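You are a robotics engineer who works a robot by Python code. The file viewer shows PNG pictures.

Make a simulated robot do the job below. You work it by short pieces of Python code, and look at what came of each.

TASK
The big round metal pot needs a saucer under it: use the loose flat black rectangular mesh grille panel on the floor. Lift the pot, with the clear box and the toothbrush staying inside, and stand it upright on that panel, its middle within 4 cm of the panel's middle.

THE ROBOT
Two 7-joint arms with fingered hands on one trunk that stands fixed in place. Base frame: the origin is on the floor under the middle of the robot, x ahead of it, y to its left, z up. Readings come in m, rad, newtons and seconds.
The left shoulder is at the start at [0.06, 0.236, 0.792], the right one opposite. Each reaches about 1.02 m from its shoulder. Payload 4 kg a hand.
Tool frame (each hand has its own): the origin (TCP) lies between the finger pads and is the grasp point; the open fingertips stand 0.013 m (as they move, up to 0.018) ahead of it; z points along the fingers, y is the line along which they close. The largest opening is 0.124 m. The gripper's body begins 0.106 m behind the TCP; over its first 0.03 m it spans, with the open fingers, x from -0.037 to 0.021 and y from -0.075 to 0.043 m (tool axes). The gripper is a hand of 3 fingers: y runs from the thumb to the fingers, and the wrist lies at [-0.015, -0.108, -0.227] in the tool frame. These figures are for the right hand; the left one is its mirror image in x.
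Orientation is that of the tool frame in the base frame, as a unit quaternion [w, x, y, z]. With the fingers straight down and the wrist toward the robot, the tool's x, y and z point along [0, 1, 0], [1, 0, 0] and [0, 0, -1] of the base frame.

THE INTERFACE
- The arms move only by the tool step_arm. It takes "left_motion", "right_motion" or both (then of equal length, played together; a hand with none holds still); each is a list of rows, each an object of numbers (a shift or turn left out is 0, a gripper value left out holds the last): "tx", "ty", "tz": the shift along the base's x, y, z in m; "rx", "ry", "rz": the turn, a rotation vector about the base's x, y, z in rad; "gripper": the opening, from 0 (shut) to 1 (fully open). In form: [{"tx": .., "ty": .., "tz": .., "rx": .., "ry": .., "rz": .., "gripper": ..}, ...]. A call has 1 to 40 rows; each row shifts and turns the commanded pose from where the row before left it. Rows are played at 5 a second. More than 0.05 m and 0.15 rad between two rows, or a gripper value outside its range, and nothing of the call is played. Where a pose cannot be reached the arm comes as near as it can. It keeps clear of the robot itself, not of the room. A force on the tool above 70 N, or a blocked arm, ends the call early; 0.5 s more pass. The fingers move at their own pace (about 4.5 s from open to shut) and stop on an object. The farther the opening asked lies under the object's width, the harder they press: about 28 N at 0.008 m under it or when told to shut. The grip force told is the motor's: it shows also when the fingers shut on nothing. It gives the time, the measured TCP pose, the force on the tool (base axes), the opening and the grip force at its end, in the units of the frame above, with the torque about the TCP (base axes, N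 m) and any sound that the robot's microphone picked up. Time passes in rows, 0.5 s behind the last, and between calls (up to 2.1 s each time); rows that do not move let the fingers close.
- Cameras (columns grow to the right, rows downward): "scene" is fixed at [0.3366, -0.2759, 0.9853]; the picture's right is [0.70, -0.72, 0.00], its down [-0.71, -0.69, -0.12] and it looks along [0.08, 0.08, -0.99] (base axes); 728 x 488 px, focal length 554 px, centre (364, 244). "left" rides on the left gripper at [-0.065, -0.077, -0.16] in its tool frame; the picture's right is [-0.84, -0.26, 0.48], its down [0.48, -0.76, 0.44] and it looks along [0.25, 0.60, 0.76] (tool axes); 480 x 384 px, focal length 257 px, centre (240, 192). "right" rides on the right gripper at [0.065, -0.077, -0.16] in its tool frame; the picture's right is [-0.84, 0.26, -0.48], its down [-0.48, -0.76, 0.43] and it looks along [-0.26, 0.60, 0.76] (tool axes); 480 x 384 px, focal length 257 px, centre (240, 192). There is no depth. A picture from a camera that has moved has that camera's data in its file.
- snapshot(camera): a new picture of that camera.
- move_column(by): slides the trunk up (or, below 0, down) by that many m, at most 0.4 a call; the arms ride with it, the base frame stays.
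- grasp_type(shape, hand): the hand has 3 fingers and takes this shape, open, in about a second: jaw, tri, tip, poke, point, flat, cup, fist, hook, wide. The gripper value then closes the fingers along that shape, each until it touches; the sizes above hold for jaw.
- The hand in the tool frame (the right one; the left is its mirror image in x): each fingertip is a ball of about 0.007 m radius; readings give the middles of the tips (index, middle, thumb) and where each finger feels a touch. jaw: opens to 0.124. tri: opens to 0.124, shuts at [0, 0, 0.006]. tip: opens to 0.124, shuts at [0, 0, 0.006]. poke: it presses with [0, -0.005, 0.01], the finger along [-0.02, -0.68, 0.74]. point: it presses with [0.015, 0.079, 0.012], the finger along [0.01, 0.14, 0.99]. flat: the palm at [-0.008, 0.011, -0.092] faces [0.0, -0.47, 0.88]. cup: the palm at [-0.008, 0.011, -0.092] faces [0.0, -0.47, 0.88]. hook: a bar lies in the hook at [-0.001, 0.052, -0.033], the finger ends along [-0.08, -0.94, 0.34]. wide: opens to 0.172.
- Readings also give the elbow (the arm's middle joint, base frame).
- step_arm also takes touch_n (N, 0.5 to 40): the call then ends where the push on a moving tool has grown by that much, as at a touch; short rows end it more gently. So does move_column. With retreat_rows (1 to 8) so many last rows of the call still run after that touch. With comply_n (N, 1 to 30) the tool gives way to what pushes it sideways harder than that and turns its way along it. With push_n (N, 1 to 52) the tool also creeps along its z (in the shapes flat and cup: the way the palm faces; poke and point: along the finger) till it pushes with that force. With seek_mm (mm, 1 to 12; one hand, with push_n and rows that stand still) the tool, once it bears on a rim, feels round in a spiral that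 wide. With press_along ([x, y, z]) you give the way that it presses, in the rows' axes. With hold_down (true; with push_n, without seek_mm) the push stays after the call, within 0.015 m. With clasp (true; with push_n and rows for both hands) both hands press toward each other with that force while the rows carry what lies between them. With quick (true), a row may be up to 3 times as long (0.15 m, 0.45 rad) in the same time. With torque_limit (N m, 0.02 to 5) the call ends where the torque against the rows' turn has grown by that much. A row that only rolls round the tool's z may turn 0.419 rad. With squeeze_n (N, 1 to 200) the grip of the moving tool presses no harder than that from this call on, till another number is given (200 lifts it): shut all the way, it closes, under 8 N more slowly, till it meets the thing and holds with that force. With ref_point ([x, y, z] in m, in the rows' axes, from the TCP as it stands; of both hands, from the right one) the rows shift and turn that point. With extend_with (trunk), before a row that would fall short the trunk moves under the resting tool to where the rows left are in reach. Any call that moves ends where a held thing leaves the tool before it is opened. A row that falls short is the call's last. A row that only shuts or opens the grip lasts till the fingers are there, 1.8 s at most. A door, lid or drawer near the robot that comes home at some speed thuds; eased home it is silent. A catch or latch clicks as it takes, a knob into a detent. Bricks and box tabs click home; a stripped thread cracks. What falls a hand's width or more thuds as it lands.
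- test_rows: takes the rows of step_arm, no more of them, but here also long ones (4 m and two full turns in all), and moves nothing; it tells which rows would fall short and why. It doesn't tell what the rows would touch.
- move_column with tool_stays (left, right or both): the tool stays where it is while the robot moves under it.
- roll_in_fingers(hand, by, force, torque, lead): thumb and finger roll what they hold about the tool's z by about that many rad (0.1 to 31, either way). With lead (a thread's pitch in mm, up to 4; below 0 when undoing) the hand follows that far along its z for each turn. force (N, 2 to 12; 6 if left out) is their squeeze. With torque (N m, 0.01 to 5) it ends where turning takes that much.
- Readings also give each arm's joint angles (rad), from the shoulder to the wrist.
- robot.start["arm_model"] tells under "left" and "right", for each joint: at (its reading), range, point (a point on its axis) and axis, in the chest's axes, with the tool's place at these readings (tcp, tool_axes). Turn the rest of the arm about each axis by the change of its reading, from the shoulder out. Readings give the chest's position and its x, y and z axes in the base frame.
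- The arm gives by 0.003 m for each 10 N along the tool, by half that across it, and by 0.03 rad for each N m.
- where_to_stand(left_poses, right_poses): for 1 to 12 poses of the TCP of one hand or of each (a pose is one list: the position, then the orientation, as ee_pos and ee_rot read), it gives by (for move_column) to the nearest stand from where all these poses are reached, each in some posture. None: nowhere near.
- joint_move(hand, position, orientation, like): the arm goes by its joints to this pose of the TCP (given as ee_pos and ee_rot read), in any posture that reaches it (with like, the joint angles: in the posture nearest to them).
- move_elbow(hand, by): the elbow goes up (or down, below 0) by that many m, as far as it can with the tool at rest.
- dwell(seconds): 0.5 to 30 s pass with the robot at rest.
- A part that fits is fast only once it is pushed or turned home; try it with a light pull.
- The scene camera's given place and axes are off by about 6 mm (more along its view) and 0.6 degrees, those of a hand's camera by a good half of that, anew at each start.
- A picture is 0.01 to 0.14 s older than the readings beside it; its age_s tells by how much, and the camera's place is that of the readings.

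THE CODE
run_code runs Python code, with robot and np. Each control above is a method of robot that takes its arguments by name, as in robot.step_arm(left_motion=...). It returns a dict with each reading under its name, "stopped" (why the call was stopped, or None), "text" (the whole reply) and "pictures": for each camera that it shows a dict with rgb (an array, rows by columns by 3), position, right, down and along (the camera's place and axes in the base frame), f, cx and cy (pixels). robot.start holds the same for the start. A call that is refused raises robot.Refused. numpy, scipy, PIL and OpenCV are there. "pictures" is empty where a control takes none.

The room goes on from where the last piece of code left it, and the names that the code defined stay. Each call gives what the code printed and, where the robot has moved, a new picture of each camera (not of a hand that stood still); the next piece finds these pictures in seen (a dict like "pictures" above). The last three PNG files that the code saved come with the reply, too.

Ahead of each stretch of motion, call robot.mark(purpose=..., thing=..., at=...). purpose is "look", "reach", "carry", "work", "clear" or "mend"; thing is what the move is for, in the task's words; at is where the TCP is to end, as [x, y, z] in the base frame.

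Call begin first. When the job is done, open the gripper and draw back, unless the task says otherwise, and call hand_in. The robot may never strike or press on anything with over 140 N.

Request:
begin()

```text
The code runs in /workdir/runs/start0.
clock: 0.0
left_ee_pos: [0.5731, -0.0065, 0.2347]
left_ee_rot: [-0.001, 0.707, 0.707, 0.0]
left_wrist_force: [-0.3, 0.0, 0.2]
left_ft_torque: [0.01, -0.04, -0.02]
left_gripper_width: 0.1235
left_grasp_force: 0.0
left_shape: jaw
left_fingertips: [[-0.0076, 0.0689, 0.0047], [0.0089, 0.0686, 0.0051], [-0.0002, -0.0689, 0.0015]]
left_joint angles: [-0.45, 1.527, -0.211, 1.696, 0.597, -0.641, -0.209]
left_elbow: [0.4218, 0.0721, 0.831]
right_ee_pos: [0.4241, -0.5626, 0.2473]
right_ee_rot: [-0.001, 0.707, 0.707, 0.0]
right_wrist_force: [0.9, -0.4, -0.1]
right_ft_torque: [0.04, 0.0, 0.03]
right_gripper_width: 0.1235
right_grasp_force: 0.2
right_shape: jaw
right_fingertips: [[0.008, 0.0678, 0.0053], [-0.0095, 0.0689, 0.005], [0.0001, -0.0683, 0.0019]]
right_joint angles: [1.154, 1.047, 0.145, 1.831, -0.799, -0.44, -0.393]
right_elbow: [0.2132, -0.6001, 0.8354]
trunk travel left (down, up): [-0.155, 0.435]
chest position: [0.0013, -0.0013, 0.7916]
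chest axes: [[1.0, 0.0, -0.002], [0.0, 1.0, 0.0018], [0.002, -0.0018, 1.0]]
at 0 s; pictures: scene, right, left
```

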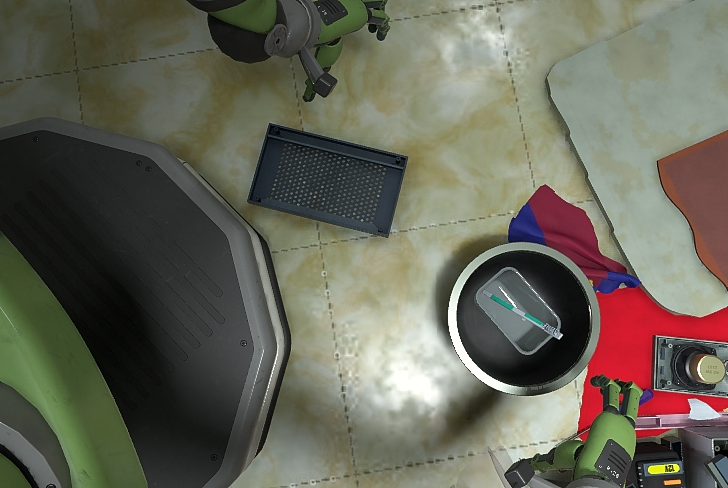

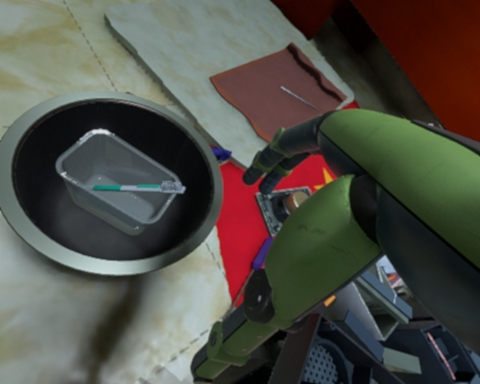

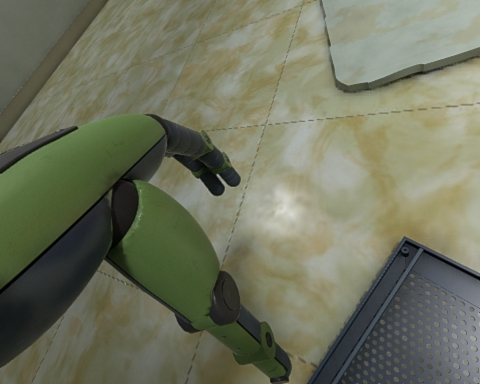

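```python
from PIL import Image
import cv2
S=robot.start
print(S.keys())
P=S['pictures']
for k,v in P.items():
    print(k,{a:b for a,b in v.items() if a!='rgb'})
print(S['arm_model'])
def crop(p,box,sc,name):
    im=Image.fromarray(p['rgb']).crop(box); im=im.resize((im.width*sc,im.height*sc),Image.BICUBIC); im.save(name)
crop(P['scene'],(420,170,660,420),4,'a.png')
crop(P['scene'],(230,100,430,260),5,'b.png')
crop(P['right'],(0,60,280,320),4,'c.png')
```

```text
dict_keys(['stopped', 'text', 'clock', 'left_ee_pos', 'left_ee_rot', 'left_wrist_force', 'left_ft_torque', 'left_gripper_width', 'left_grasp_force', 'left_shape', 'left_fingertips', 'left_joint angles', 'left_elbow', 'right_ee_pos', 'right_ee_rot', 'right_wrist_force', 'right_ft_torque', 'right_gripper_width', 'right_grasp_force', 'right_shape', 'right_fingertips', 'right_joint angles', 'right_elbow', 'trunk travel left (down, up)', 'chest position', 'chest axes', 'pictures', 'arm_model'])
scene {'position': array([ 0.3366, -0.2759,  0.9853]), 'right': array([ 0.6969, -0.7172,  0.    ]), 'down': array([-0.7123, -0.6921, -0.1167]), 'along': array([ 0.0837,  0.0813, -0.9932]), 'f': 554.3, 'cx': 364.0, 'cy': 244.0, 'age_s': 0.093}
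right {'position': array([ 0.3478, -0.498 ,  0.4066]), 'right': array([ 0.257 , -0.8378,  0.4816]), 'down': array([-0.7593, -0.4833, -0.4356]), 'along': array([ 0.5978, -0.2537, -0.7605]), 'f': 257.3, 'cx': 240.0, 'cy': 192.0, 'age_s': 0.044}
left {'position': array([ 0.4972, -0.0719,  0.3956]), 'right': array([-0.2571, -0.8366, -0.4837]), 'down': array([-0.7601,  0.4842, -0.4334]), 'along': array([ 0.5968,  0.2562, -0.7603]), 'f': 257.3, 'cx': 240.0, 'cy': 192.0, 'age_s': 0.026}
{'left': {'at': [-0.45029, 1.52734, -0.21118, 1.69576, 0.59655, -0.64071, -0.20874], 'range': [[-2.25147, 2.25147], [-1.46608, 2.05949], [-2.56563, 2.56563], [0.03491, 2.56563], [-2.86234, 2.86234], [-2.00713, 2.00713], [-3.00197, 3.00197]], 'point': [[0.0588, 0.1777, -0.1616], [0.0584, 0.237, 0.0], [0.1657, 0.1901, 0.0229], [0.4211, 0.0738, 0.0382], [0.4589, 0.0426, -0.077], [0.4636, 0.0106, -0.3275], [0.5059, 0.0105, -0.3833]], 'axis': [[-0.0018, 0.3446, 0.9388], [0.4358, 0.8452, -0.3094], [-0.8991, 0.3931, -0.1925], [0.4175, 0.9023, -0.1073], [-0.0184, 0.1265, 0.9918], [-0.165, 0.978, -0.1278], [-0.6042, 0.0022, 0.7968]], 'slides': [False, False, False, False, False, False, False], 'tcp': [0.5719, -0.0051, -0.5538], 'tool_axes': [[0.0002, 1.0, -0.0026], [1.0, -0.0002, 0.003], [0.003, -0.0026, -1.0]]}, 'right': {'at': [1.15314, 1.0472, 0.14539, 1.83068, -0.79936, -0.4393, -0.39252], 'range': [[-2.25147, 2.25147], [-1.46608, 2.05949], [-2.56563, 2.56563], [0.03491, 2.56563], [-2.86234, 2.86234], [-2.00713, 2.00713], [-3.00197, 3.00197]], 'point': [[0.0588, -0.1754, -0.1609], [0.0584, -0.2341, 0.0008], [0.1003, -0.3432, 0.0248], [0.2111, -0.6008, 0.0437], [0.2556, -0.6173, -0.0721], [0.3146, -0.5769, -0.3143], [0.3569, -0.577, -0.3701]], 'axis': [[0.0018, 0.3412, -0.94], [0.9138, 0.3813, 0.1402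], [0.3509, -0.9147, 0.2007], [0.8744, 0.3967, 0.2793], [0.2337, 0.1601, -0.9591], [0.3048, 0.9246, 0.2286], [0.6042, -0.0022, -0.7969]], 'slides': [False, False, False, False, False, False, False], 'tcp': [0.4228, -0.5624, -0.5408], 'tool_axes': [[0.0, 1.0, -0.0027], [1.0, 0.0, 0.0029], [0.0029, -0.0027, -1.0]]}}
at 0 s; pictures: a.png, b.png, c.png
```

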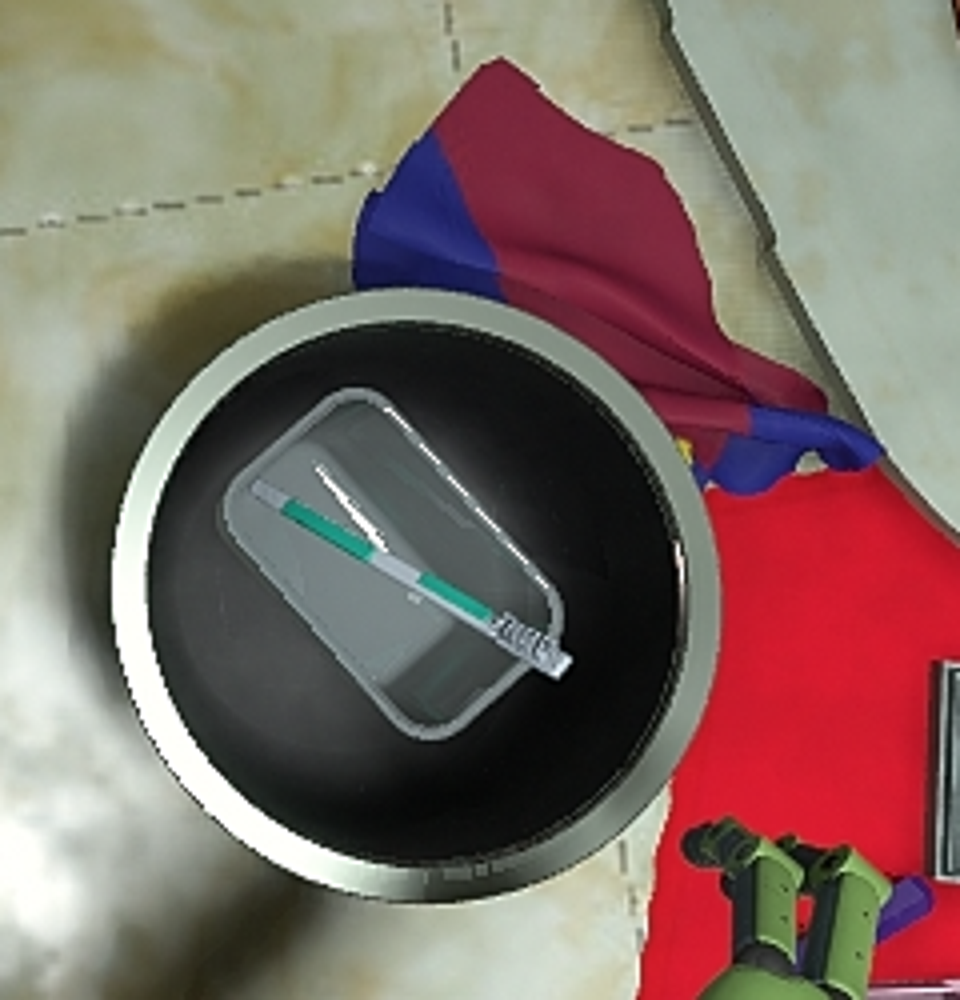

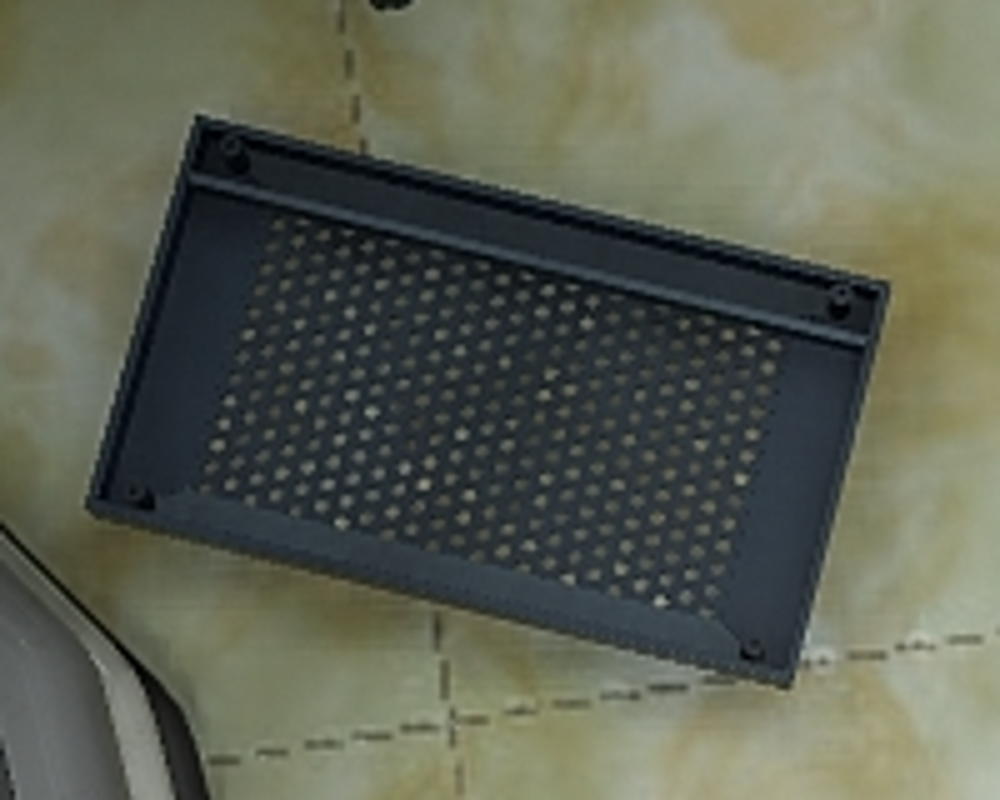

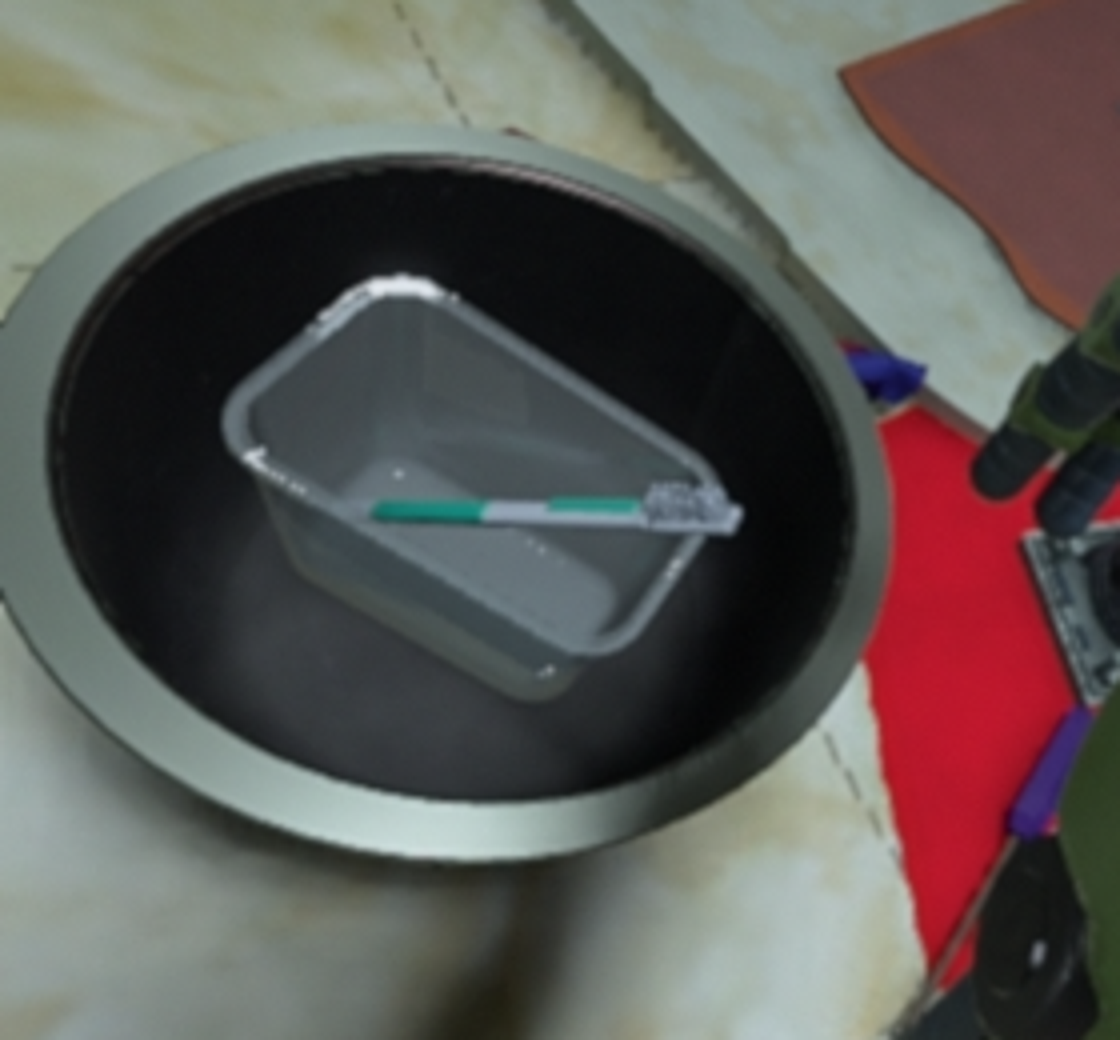

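```python
from scipy.optimize import least_squares
def ray(p,u,v):
    d=p['along']+p['right']*(u-p['cx'])/p['f']+p['down']*(v-p['cy'])/p['f']
    return np.array(p['position']),d/np.linalg.norm(d)
def onz(p,u,v,z):
    o,d=ray(p,u,v); return o+d*(z-o[2])/d[2]
def proj(p,X):
    X=np.atleast_2d(X)-p['position']
    z=X@p['along']
    return np.stack([p['cx']+p['f']*(X@p['right'])/z,p['cy']+p['f']*(X@p['down'])/z],1)
def tri(obs):
    A=np.zeros((3,3));b=np.zeros(3)
    for p,u,v in obs:
        o,d=ray(p,u,v);M=np.eye(3)-np.outer(d,d);A+=M;b+=M@o
    X=np.linalg.solve(A,b)
    return X,[np.linalg.norm(np.cross(X-ray(p,u,v)[0],ray(p,u,v)[1])) for p,u,v in obs]
sc=lambda x,y:(420+x/4,170+y/4)
rc=lambda x,y:(x/4,60+y/4)
so=[sc(*q) for q in [(112,590),(420,288),(720,610),(425,903),(200,376),(630,376),(200,810),(640,808)]]
ro=[rc(*q) for q in [(420,126),(200,158),(30,287),(10,610),(200,790),(480,862),(760,772),(892,520),(800,276),(620,160)]]
si=[sc(*q) for q in [(149,590),(420,320),(690,610),(425,868),(230,392),(230,790)]]
ri=[rc(*q) for q in [(420,152),(48,450),(200,712),(490,802),(857,520),(760,712)]]
def fit(so,ro):
    def res(x):
        r=[]
        for p,pts in ((P['scene'],so),(P['right'],ro)):
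            for u,v in pts:
                X=onz(p,u,v,x[2]); r.append(np.hypot(X[0]-x[0],X[1]-x[1])-x[3])
        return r
    s=least_squares(res,[.5,-.45,.12,.12]); print(s.x,np.round(s.fun,4)); return s.x
fit(so,ro);fit(si,ri)
print('brush head',tri([(P['scene'],*sc(567,668)),(P['right'],*rc(740,520))]))
print('brush green end',tri([(P['scene'],*sc(285,505)),(P['right'],*rc(373,511))]))
print('box corner',tri([(P['scene'],*sc(358,392)),(P['right'],*rc(402,280))]))
print('box corner',tri([(P['scene'],*sc(430,738)),(P['right'],*rc(595,655))]))
print('box corner',tri([(P['scene'],*sc(222,505)),(P['right'],*rc(228,430))]))
bc=lambda x,y:(230+x/5,100+y/5)
for z in (0,0.01,0.02):
    c=np.array([onz(P['scene'],*bc(*q),z) for q in [(197,115),(890,284),(792,688),(86,510)]]);print(z,c,c.mean(0),np.linalg.norm(c-np.roll(c,1,0),axis=1))
print(tri([(P['scene'],*bc(890,284)),(P['left'],405,237)]))
crop(P['left'],(280,210,480,384),5,'a.png')
crop(P['right'],(180,160,480,384),4,'b.png')
crop(P['scene'],(470,310,728,488),4,'c.png')
```

```text
[ 0.49909388 -0.45814155  0.15025505  0.1116747 ] [ 0.0068 -0.0001 -0.0031  0.0044  0.0029 -0.0009  0.0085 -0.0007 -0.0029
 -0.0032 -0.0043 -0.0043 -0.0047 -0.0035 -0.0031 -0.0013  0.0063  0.0032]
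[ 0.49810861 -0.45699642  0.1504918   0.09913647] [ 0.0041  0.0002 -0.0003  0.0044  0.0021  0.0069 -0.0005 -0.0054 -0.0053
 -0.0045  0.0005 -0.0021]
brush head (array([ 0.51379892, -0.51834173,  0.14511301]), [np.float64(0.0013666806250444696), np.float64(0.0013666806250444857)])
brush green end (array([ 0.50366067, -0.41618237,  0.05341861]), [np.float64(0.003921748102256764), np.float64(0.003921748102256556)])
box corner (array([ 0.54360835, -0.39717144,  0.12175569]), [np.float64(0.004006322635709534), np.float64(0.004006322635709616)])
box corner (array([ 0.4608046 , -0.50148587,  0.13453511]), [np.float64(0.0013844714163201292), np.float64(0.0013844714163200596)])
box corner (array([ 0.4765834 , -0.38955392,  0.11604138]), [np.float64(0.00496967748289335), np.float64(0.00496967748289333)])
0 [[ 4.59037338e-01  8.53254580e-02  0.00000000e+00]
 [ 5.90369054e-01 -1.41223262e-01  0.00000000e+00]
 [ 4.58391508e-01 -2.18561045e-01 -1.11022302e-16]
 [ 3.27414938e-01  9.23970413e-03  0.00000000e+00]] [ 4.58803209e-01 -6.63047863e-02 -2.77555756e-17] [0.15203124 0.26186321 0.15296799 0.26276994]
0.01 [[ 0.4577947   0.08165931  0.01      ]
 [ 0.5877935  -0.14259012  0.01      ]
 [ 0.45715542 -0.21914299  0.01      ]
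 [ 0.32750816  0.00634577  0.01      ]] [ 0.45756295 -0.06843201  0.01      ] [0.15048825 0.25920551 0.15141549 0.26010304]
0.02 [[ 0.45655206  0.07799316  0.02      ]
 [ 0.58521795 -0.14395698  0.02      ]
 [ 0.45591934 -0.21972493  0.02      ]
 [ 0.32760138  0.00345183  0.02      ]] [ 0.45632268 -0.07055923  0.02      ] [0.14894525 0.25654781 0.14986298 0.25743614]
(array([ 0.59685784, -0.14022508, -0.00571748]), [np.float64(0.004857957114333003), np.float64(0.004857957114332875)])
at 0 s; pictures: a.png, b.png, c.png
```

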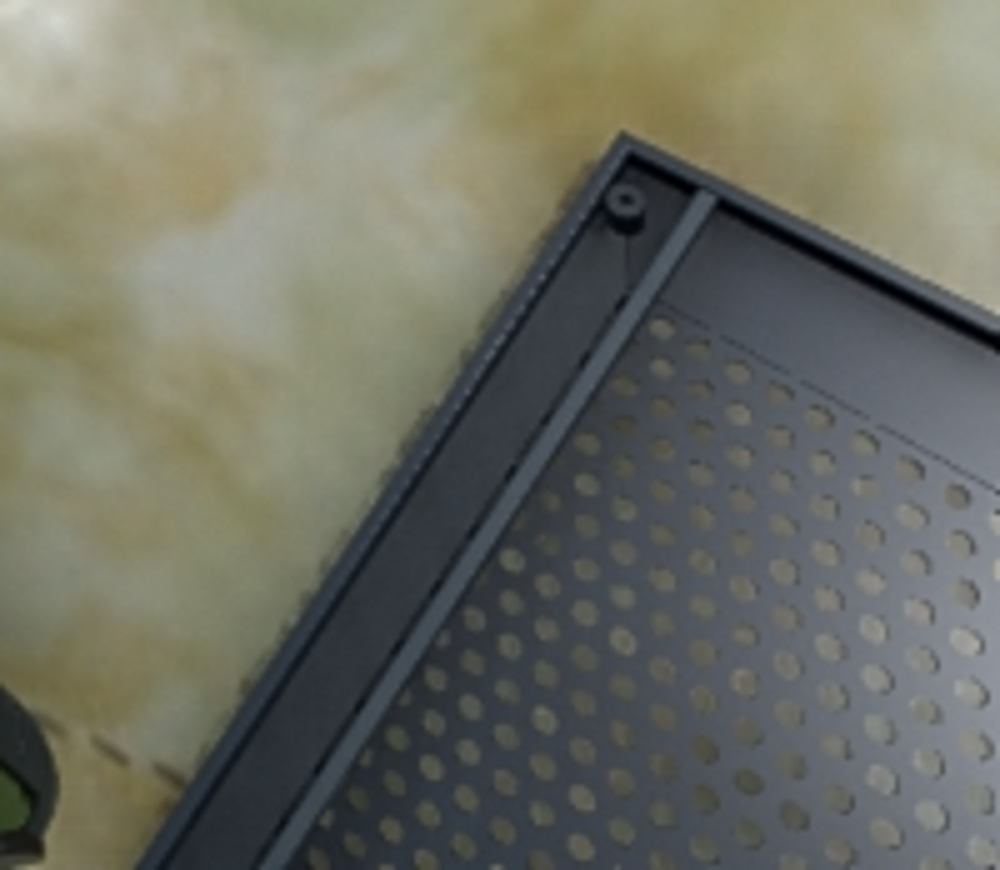

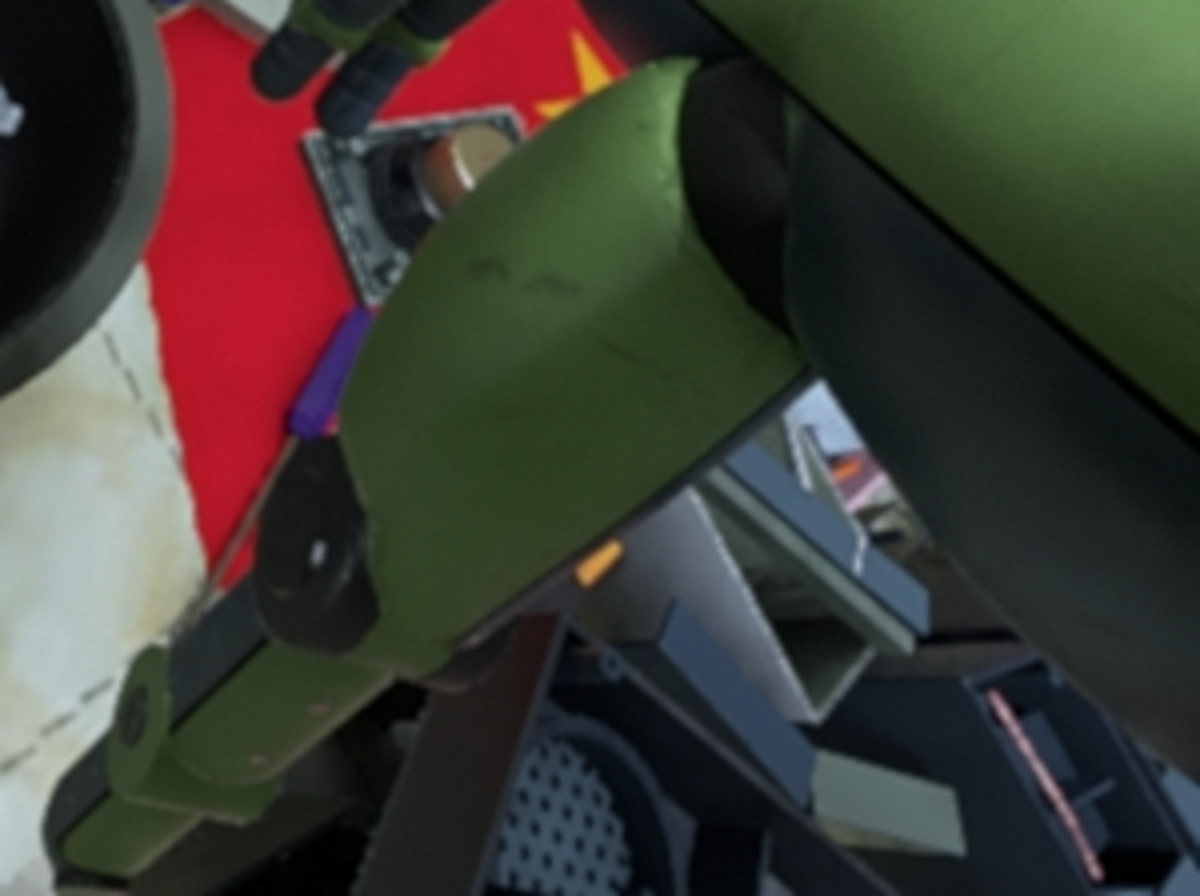

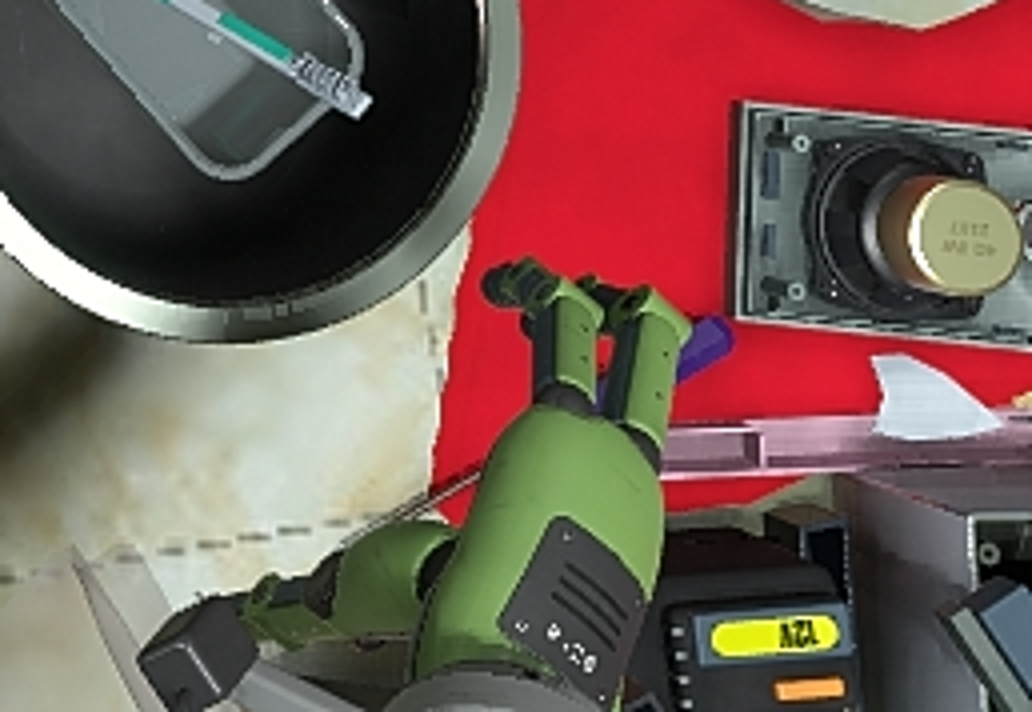

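```python
from scipy.spatial.transform import Rotation as Rot
def q2R(q): return Rot.from_quat([q[1],q[2],q[3],q[0]])
def R2q(R): x=R.as_quat(); return [x[3],x[0],x[1],x[2]]
def ori(yaw,tilt=0,roll=0):
    # tool y points along yaw (deg); tilt>0: fingers' z leans toward tool y
    a=np.radians(yaw); y=np.array([np.cos(a),np.sin(a),0]); z=np.array([0,0,-1.]); x=np.cross(y,z)
    return Rot.from_matrix(np.stack([x,y,z],1))*Rot.from_rotvec([0,np.radians(roll),0])*Rot.from_rotvec([-np.radians(tilt),0,0])
C=np.array([0.499,-0.458]); G=np.array([0.458,-0.068])
def rimpose(c,ang,z,fingers_in=True,tilt=0,r=0.103,roll=0):
    a=np.radians(ang); p=[c[0]+r*np.cos(a),c[1]+r*np.sin(a),z]
    return [float(v) for v in p+R2q(ori(ang+180 if fingers_in else ang,tilt,roll))]
for ang in (30,45,60,75,90,105,120,135,150):
    out=[]
    for hand,a,fi in (('left',ang,True),('left',ang,False),('right',ang+180,True),('right',ang+180,False)):
        ps=[rimpose(C,a,0.12,fi),rimpose(C,a,0.2,fi),rimpose(G,a,0.2,fi),rimpose(G,a,0.125,fi)]
        try:
            r=robot.where_to_stand(**{hand+'_poses':ps}); out.append(r.get('by',r['text']))
        except robot.Refused as e: out.append(str(e))
    print(ang,out)
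print(r)
```

```text
30 [None, None, 0.0, None]
45 [None, None, -0.1, 0.1]
60 [None, None, -0.1, 0.1]
75 [None, None, -0.1, 0.1]
90 [None, None, -0.1, 0.1]
105 [-0.1, None, None, 0.1]
120 [-0.1, None, None, 0.1]
135 [-0.1, None, None, 0.1]
150 [None, None, None, 0.1]
{'stopped': None, 'text': 'by: 0.1', 'by': 0.1, 'pictures': {}}
at 0 s; pictures: scene
```

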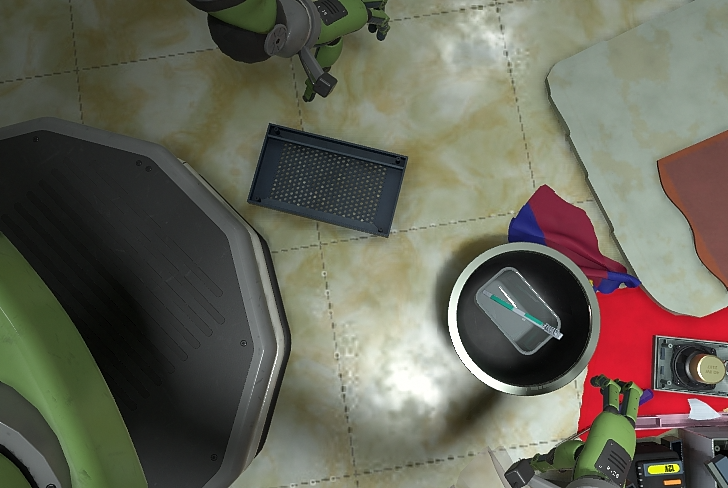

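```python
crop(P['scene'],(0,0,728,488),2,'a.png')
crop(P['right'],(0,0,480,384),3,'b.png')
crop(P['left'],(0,0,480,384),3,'c.png')
```

```text
at 0 s; pictures: a.png, b.png, c.png
```

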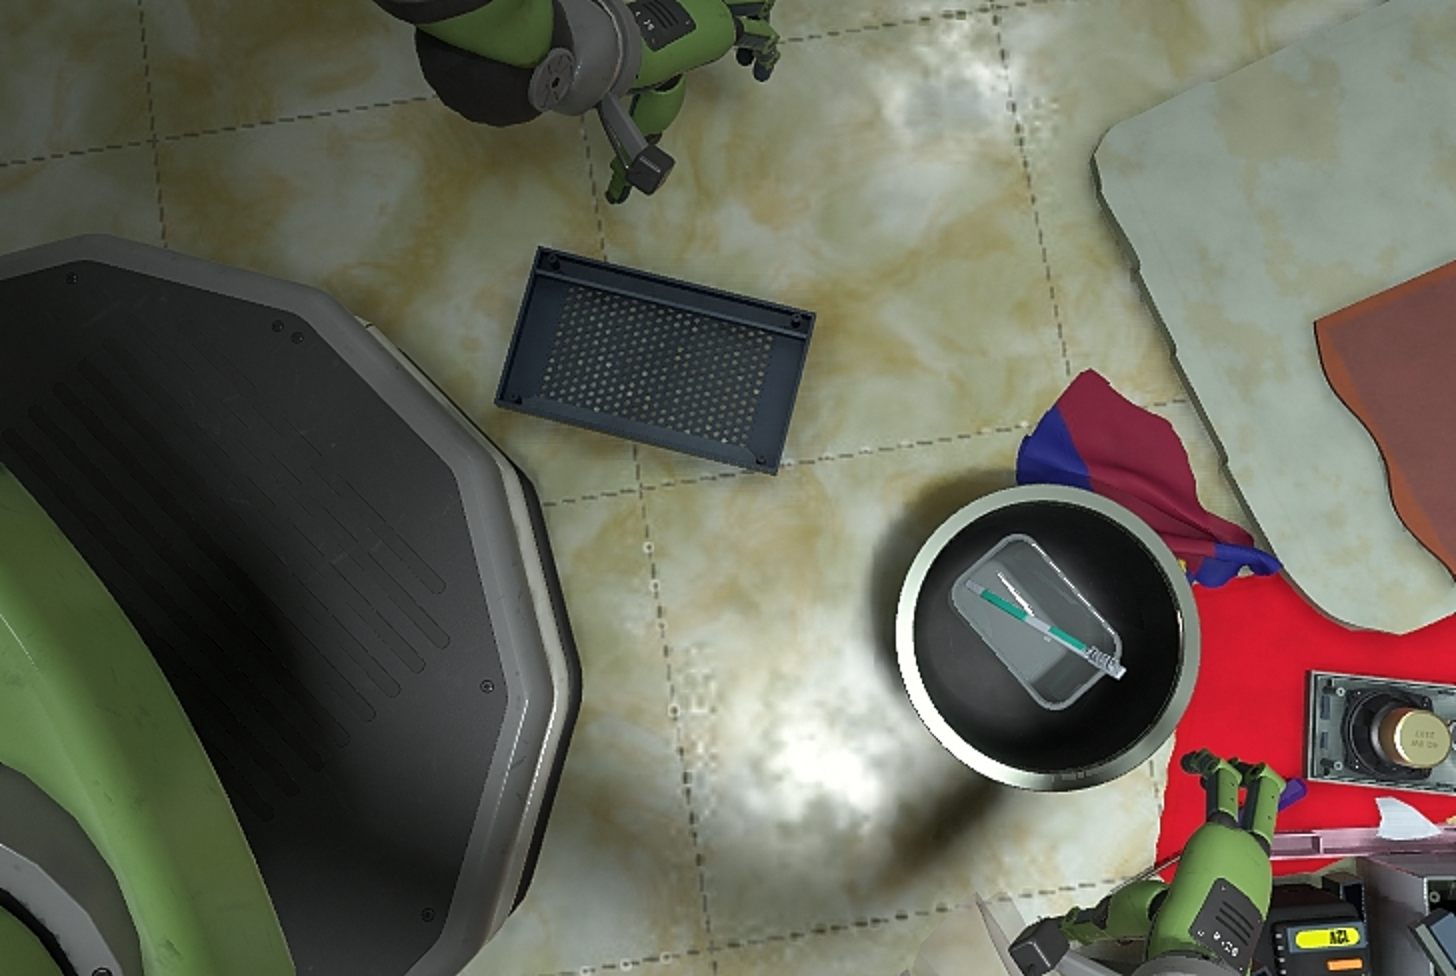

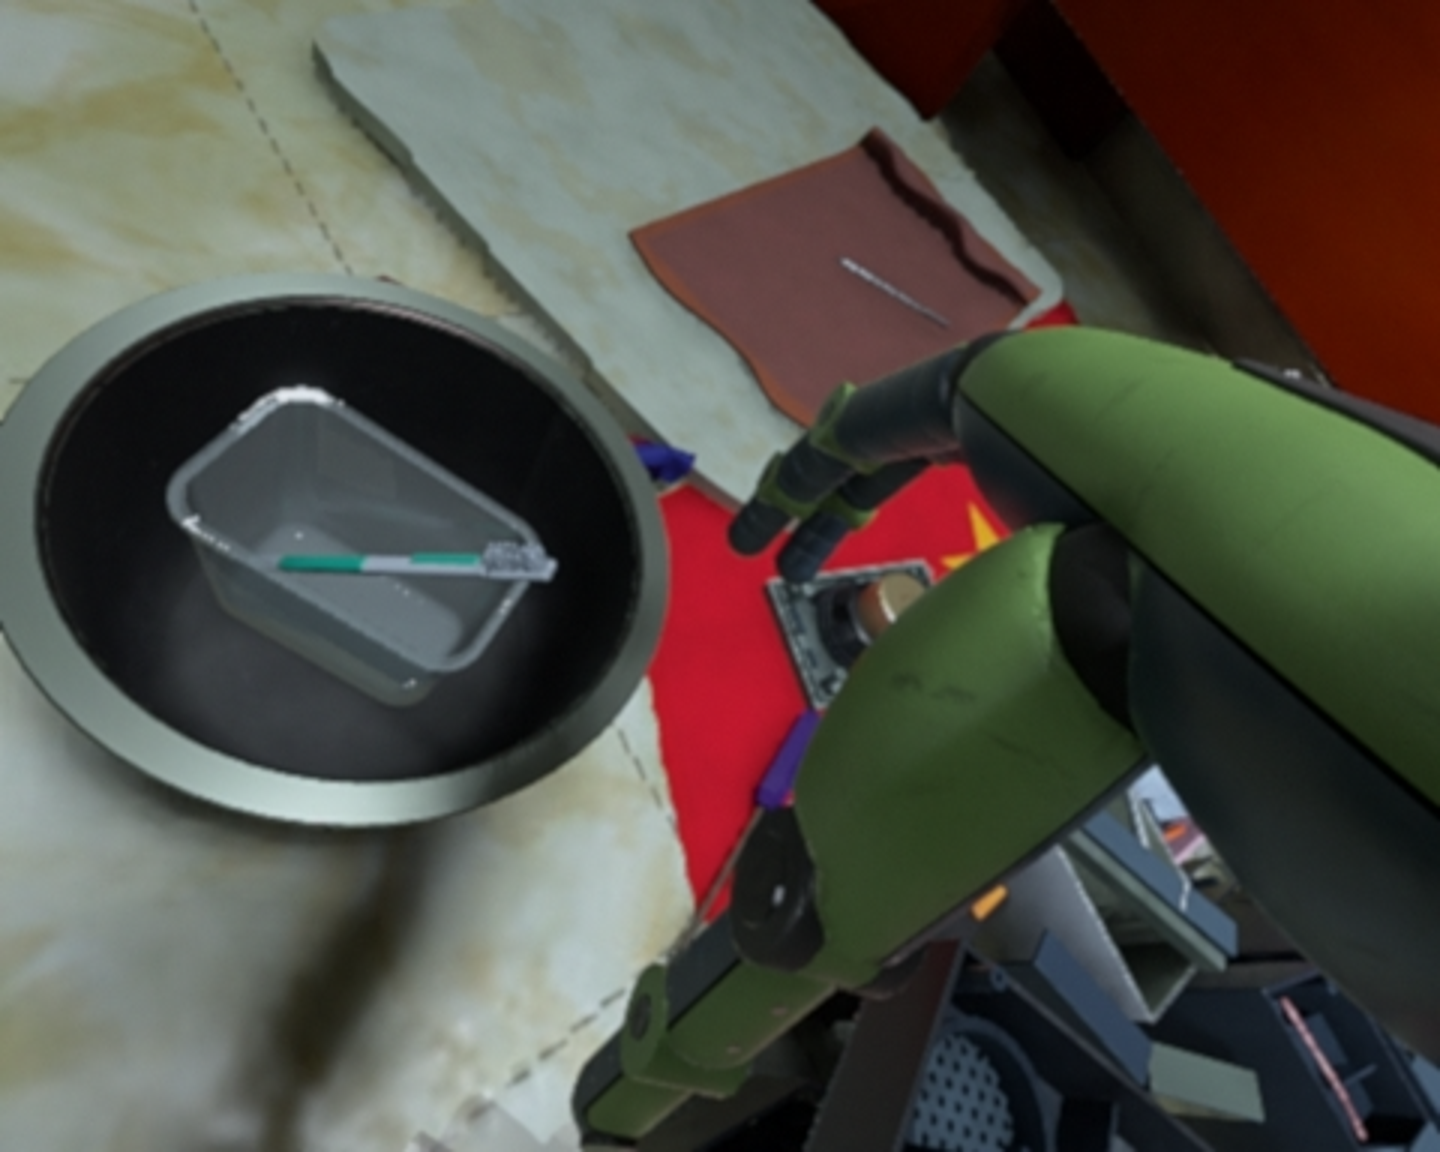

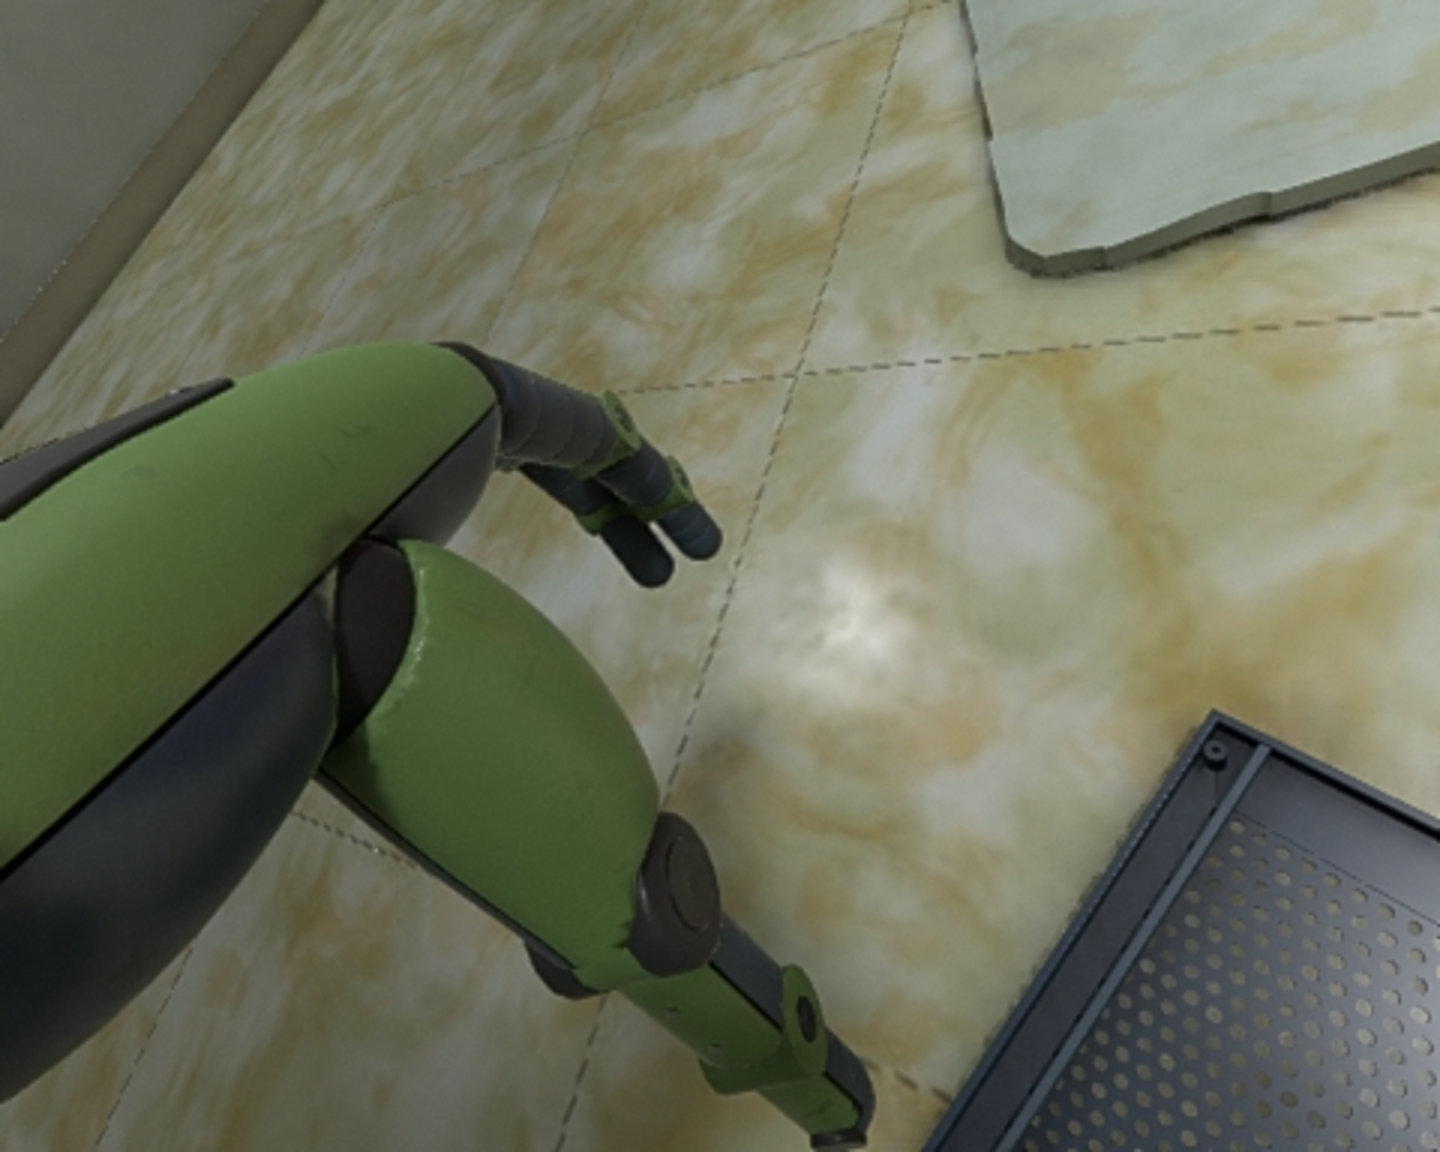

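```python
from scipy.ndimage import map_coordinates, gaussian_filter
def ortho(p,x0,x1,y0,y1,z,res=0.002):
    xs=np.arange(x1,x0,-res); ys=np.arange(y1,y0,-res)
    X,Y=np.meshgrid(xs,ys,indexing='ij')
    uv=proj(p,np.stack([X.ravel(),Y.ravel(),np.full(X.size,z)],1)).astype(np.float32)-0.5
    return cv2.remap(p['rgb'],uv[:,0].reshape(X.shape),uv[:,1].reshape(X.shape),cv2.INTER_CUBIC)
def hp(im):
    a=im.astype(np.float32); a=np.log(a+10)
    return gaussian_filter(a,(1,1,0))-gaussian_filter(a,(7,7,0))
def match(pa,pb,x,y,z=0,h=0.04,s=0.03):
    A=hp(ortho(pa,x-h-s,x+h+s,y-h-s,y+h+s,z)); B=hp(ortho(pb,x-h-s,x+h+s,y-h-s,y+h+s,z))
    n=int(round(s/0.002)); r=cv2.matchTemplate(A,B[n:-n,n:-n].copy(),cv2.TM_CCOEFF_NORMED)
    i,j=np.unravel_index(r.argmax(),r.shape)
    if 0<i<r.shape[0]-1 and 0<j<r.shape[1]-1:
        di=0.5*(r[i-1,j]-r[i+1,j])/(r[i-1,j]-2*r[i,j]+r[i+1,j]); dj=0.5*(r[i,j-1]-r[i,j+1])/(r[i,j-1]-2*r[i,j]+r[i,j+1])
    else: return 0,None,None,None
    d=-np.array([i+di-n,j+dj-n])*0.002
    return r.max(),proj(pa,[x+d[0],y+d[1],z])[0],proj(pb,[x,y,z])[0],d
M=[]
for cam,pts in (('left',[(300,160),(350,150),(420,140),(400,190),(350,220),(300,280),(440,190),(330,250),(280,140)]),('right',[(40,25),(60,55),(30,65),(90,55),(30,330),(160,320),(150,340),(180,290),(50,350)])):
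    for u,v in pts:
        X=onz(P[cam],u,v,0); s,ua,ub,d=match(P['scene'],P[cam],X[0],X[1],h=0.034)
        print(cam,u,v,np.round(X,3),round(float(s),2),None if d is None else np.round(d,4))
        if s>0.55: M.append((cam,ua,ub))
```

```text
left 300 160 [ 0.802 -0.071  0.   ] 0.47 [-0.027  -0.0037]
left 350 150 [ 0.767 -0.152  0.   ] 0.91 [-0.0123 -0.0094]
left 420 140 [ 0.72  -0.239  0.   ] 0.87 [-0.0111 -0.0088]
left 400 190 [ 0.663 -0.172  0.   ] 0.99 [-0.0116 -0.0085]
left 350 220 [ 0.655 -0.091  0.   ] 0.97 [-0.0111 -0.0095]
left 300 280 [0.604 0.016 0.   ] 0.81 [-0.0104 -0.0119]
left 440 190 [ 0.638 -0.211  0.   ] 0.28 [-0.0125 -0.0226]
left 330 250 [ 0.626 -0.044  0.   ] 0.98 [-0.0105 -0.0099]
left 280 140 [ 0.873 -0.057  0.   ] 0.0 None
right 40 25 [ 0.773 -0.159  0.   ] 0.43 [-0.019  -0.0136]
right 60 55 [ 0.734 -0.221  0.   ] 0.97 [-0.0166 -0.0099]
right 30 65 [ 0.678 -0.208  0.   ] 0.31 [-0.0175 -0.0054]
right 90 55 [ 0.776 -0.251  0.   ] 0.97 [-0.0175 -0.0103]
right 30 330 [ 0.342 -0.448  0.   ] 0.17 [0.0177 0.0129]
right 160 320 [ 0.398 -0.582  0.   ] 0.49 [-0.0223 -0.0085]
right 150 340 [ 0.372 -0.58   0.   ] 0.0 None
right 180 290 [ 0.445 -0.593  0.   ] 0.0 None
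right 50 350 [ 0.331 -0.478  0.   ] 0.39 [-0.0063  0.0279]
at 0 s; pictures: none, as the robot has not moved
```

```python
def adj(p,x):
    R=Rot.from_rotvec(x[3:6]); q=dict(p); B=np.stack([p['right'],p['down'],p['along']],1)
    q['position']=p['position']+B@x[:3]; B2=B@R.as_matrix(); q['right'],q['down'],q['along']=B2.T; return q
def tips(r,h): return np.array(r[h+'_ee_pos'])+q2R(r[h+'_ee_rot']).apply(r[h+'_fingertips'])
for h in('left','right'):
    print(h,proj(P[h],tips(S,h))*3,proj(P['scene'],tips(S,h))*2)
free=[[('scene',1316/2,321/2),('right',629/3,234/3)],
      [('scene',*sc(567,668)),('right',*rc(738,520))],
      [('scene',*sc(285,505)),('right',*rc(373,511))],
      [('scene',*sc(372,553)),('right',*rc(484,511))],
      [('scene',*bc(890,284)),('left',1214/3,709/3)],
      [('scene',*bc(841,295)),('left',1215/3,750/3)],
      [('scene',470+738/4,310+101/4),('right',180+304/4,160+136/4)],
      [('scene',1139/2,264/2),('left',1268/3,192/3),('right',413/3,152/3)]]
known=[('right',tips(S,'right')[0],748/3,534/3),('right',tips(S,'right')[1],799/3,562/3),
       ('left',tips(S,'left')[0],701/3,539/3),('left',tips(S,'left')[1],653/3,567/3),
       ('scene',tips(S,'right')[0],470+502/4,310+286/4),('scene',tips(S,'left')[0],762/2,72/2),('scene',tips(S,'left')[2],617/2,193/2)]
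names=['scene','left','right']
def resid(x,parts=False):
    Q={n:adj(P[n],x[6*i:6*i+6]) for i,n in enumerate(names)}
    r={}
    r['prior']=np.concatenate([x[0:3]/[.004,.004,.007],x[3:6]/.007,x[6:9]/.0025,x[9:12]/.004,x[12:15]/.0025,x[15:18]/.004])
    r['floor']=np.concatenate([(onz(Q['scene'],*ua,0)-onz(Q[c],*ub,0))[:2]/0.001 for c,ua,ub in M])
    f=[]
    for ob in free:
        X,_=tri([(Q[n],u,v) for n,u,v in ob])
        for n,u,v in ob: f+=list((proj(Q[n],X)[0]-[u,v])/0.7)
    r['free']=np.array(f)
    r['known']=np.concatenate([(proj(Q[n],X)[0]-[u,v])/(1.5 if n=='scene' else 1.0) for n,X,u,v in known])
    f=[]
    for (a,b,z,rad) in ((so,ro,x[20],x[21]),(si,ri,x[22],x[23])):
        for n,pts in (('scene',a),('right',b)):
            for u,v in pts:
                X=onz(Q[n],u,v,z); f.append((np.hypot(X[0]-x[18],X[1]-x[19])-rad)/0.0015)
    r['rim']=np.array(f)
    return (r,Q) if parts else np.concatenate(list(r.values()))
s=least_squares(resid,np.r_[np.zeros(18),.5,-.458,.145,.113,.145,.1],loss='soft_l1',x_scale=0.01)
r,Q=resid(s.x,True); cal=s.x.copy()
np.set_printoptions(precision=4,suppress=True,linewidth=150)
print(s.x)
for k in r: print(k,np.round(r[k],1))
for ob in free: print(tri([(Q[n],u,v) for n,u,v in ob])[0])
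for a,b in [((358,392),(402,280)),((430,738),(595,655)),((222,505),(228,430))]:
    X=tri([(Q['scene'],*sc(*a)),(Q['right'],*rc(*b))])[0]; d=X[:2]-cal[18:20]; print('box',X,np.hypot(*d),np.degrees(np.arctan2(d[1],d[0])))
c=np.array([onz(Q['scene'],*bc(*q),0.012) for q in [(197,115),(890,284),(792,688),(86,510)]]);print(c,c.mean(0))
def overlay(p,box,k,curves,name):
    im=np.array(Image.fromarray(p['rgb']).crop(box).resize(((box[2]-box[0])*k,(box[3]-box[1])*k),Image.BICUBIC))
    for X in curves:
        for u,v in (proj(p,X)-box[:2])*k:
            if abs(u)<5000 and abs(v)<5000: cv2.circle(im,(int(u),int(v)),2,(255,255,0),-1)
    Image.fromarray(im).save(name)
def circ(c,z,r,n=72):
    t=np.linspace(0,2*np.pi,n,endpoint=False); return np.stack([c[0]+r*np.cos(t),c[1]+r*np.sin(t),np.full(n,z)],1)
cs=[circ(cal[18:20],cal[20],cal[21]),circ(cal[18:20],cal[22],cal[23])]
def bright(p,g=0.5): q=dict(p); q['rgb']=(255*(p['rgb']/255.)**g).astype(np.uint8); return q
overlay(bright(Q['scene']),(420,170,660,420),4,cs,'a.png');overlay(bright(Q['right']),(0,60,280,320),4,cs,'b.png')
```

```text
left [[ 701.53776746  541.17976371]
 [ 656.72808931  569.77149673]
 [ 838.5491939  1092.77791774]] [[762.85356337  56.06876871]
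 [746.06543184  41.49170831]
 [619.98318333 179.36066866]]
right [[ 737.5513719   540.7056652 ]
 [ 787.63935276  566.56670888]
 [ 604.50156318 1087.9163002 ]] [[1196.74638149  745.14926823]
 [1218.08647748  762.94009817]
 [1068.35734933  909.33758143]]
[ 0.0038 -0.003  -0.0014  0.0092 -0.0018 -0.0056  0.0007  0.0005  0.001  -0.0006  0.0002 -0.004  -0.0029  0.001   0.0005 -0.003  -0.0008  0.0007
  0.5094 -0.4547  0.1308  0.1165  0.1314  0.1035]
prior [ 1.  -0.7 -0.2  1.3 -0.3 -0.8  0.3  0.2  0.4 -0.1  0.1 -1.  -1.1  0.4  0.2 -0.8 -0.2  0.2]
floor [-0.3  0.   0.3 -0.1 -0.5  0.3 -0.   0.   0.2 -1.5  0.3 -0.1  0.2 -0.1  0.2 -0.6]
free [-0.3 -0.1  0.2  0.1 -0.1 -0.   0.1 -0.  -0.1  0.   0.1 -0.1 -0.4  0.   0.5 -0.2  0.1 -0.1  0.2  0.2  0.2 -0.2  0.2  0.4  0.3  0.2 -0.3 -0.1  0.5
  1.2 -1.2 -0.3 -0.6 -0.1]
known [ 0.   0.3 -0.3 -0.4 -0.6 -0.   0.4  0.1  0.3 -0.1 -0.1  0.3  0.6  0.5]
rim [ 0.4  0.1 -0.8  0.1 -0.5  1.1  1.5 -1.1 -1.4 -0.6 -0.6  0.1 -0.2  0.3 -0.2 -0.4  4.2  2.3 -0.3  0.3  0.1  0.2 -0.1  1.2  0.  -0.1  0.1 -0.3 -0.3
 -0.3]
[ 0.9075 -0.4606  0.0149]
[ 0.5313 -0.52    0.1126]
[ 0.5166 -0.411   0.0253]
[ 0.5218 -0.446   0.055 ]
[ 0.5952 -0.1361  0.023 ]
[ 0.5797 -0.1267  0.0248]
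[ 0.6676 -0.6604  0.0142]
[ 0.8303 -0.3129  0.0243]
box [ 0.5571 -0.3912  0.1009] 0.07934564069117922 53.05439511457586
box [ 0.4753 -0.5026  0.098 ] 0.058831167299292206 -125.47219077794036
box [ 0.4867 -0.3835  0.0961] 0.0747056882978643 107.7349688912381
[[ 0.4664  0.0898  0.012 ]
 [ 0.5979 -0.1345  0.012 ]
 [ 0.4672 -0.2121  0.012 ]
 [ 0.3362  0.0131  0.012 ]] [ 0.4669 -0.0609  0.012 ]
at 0 s; pictures: a.png, b.png
```

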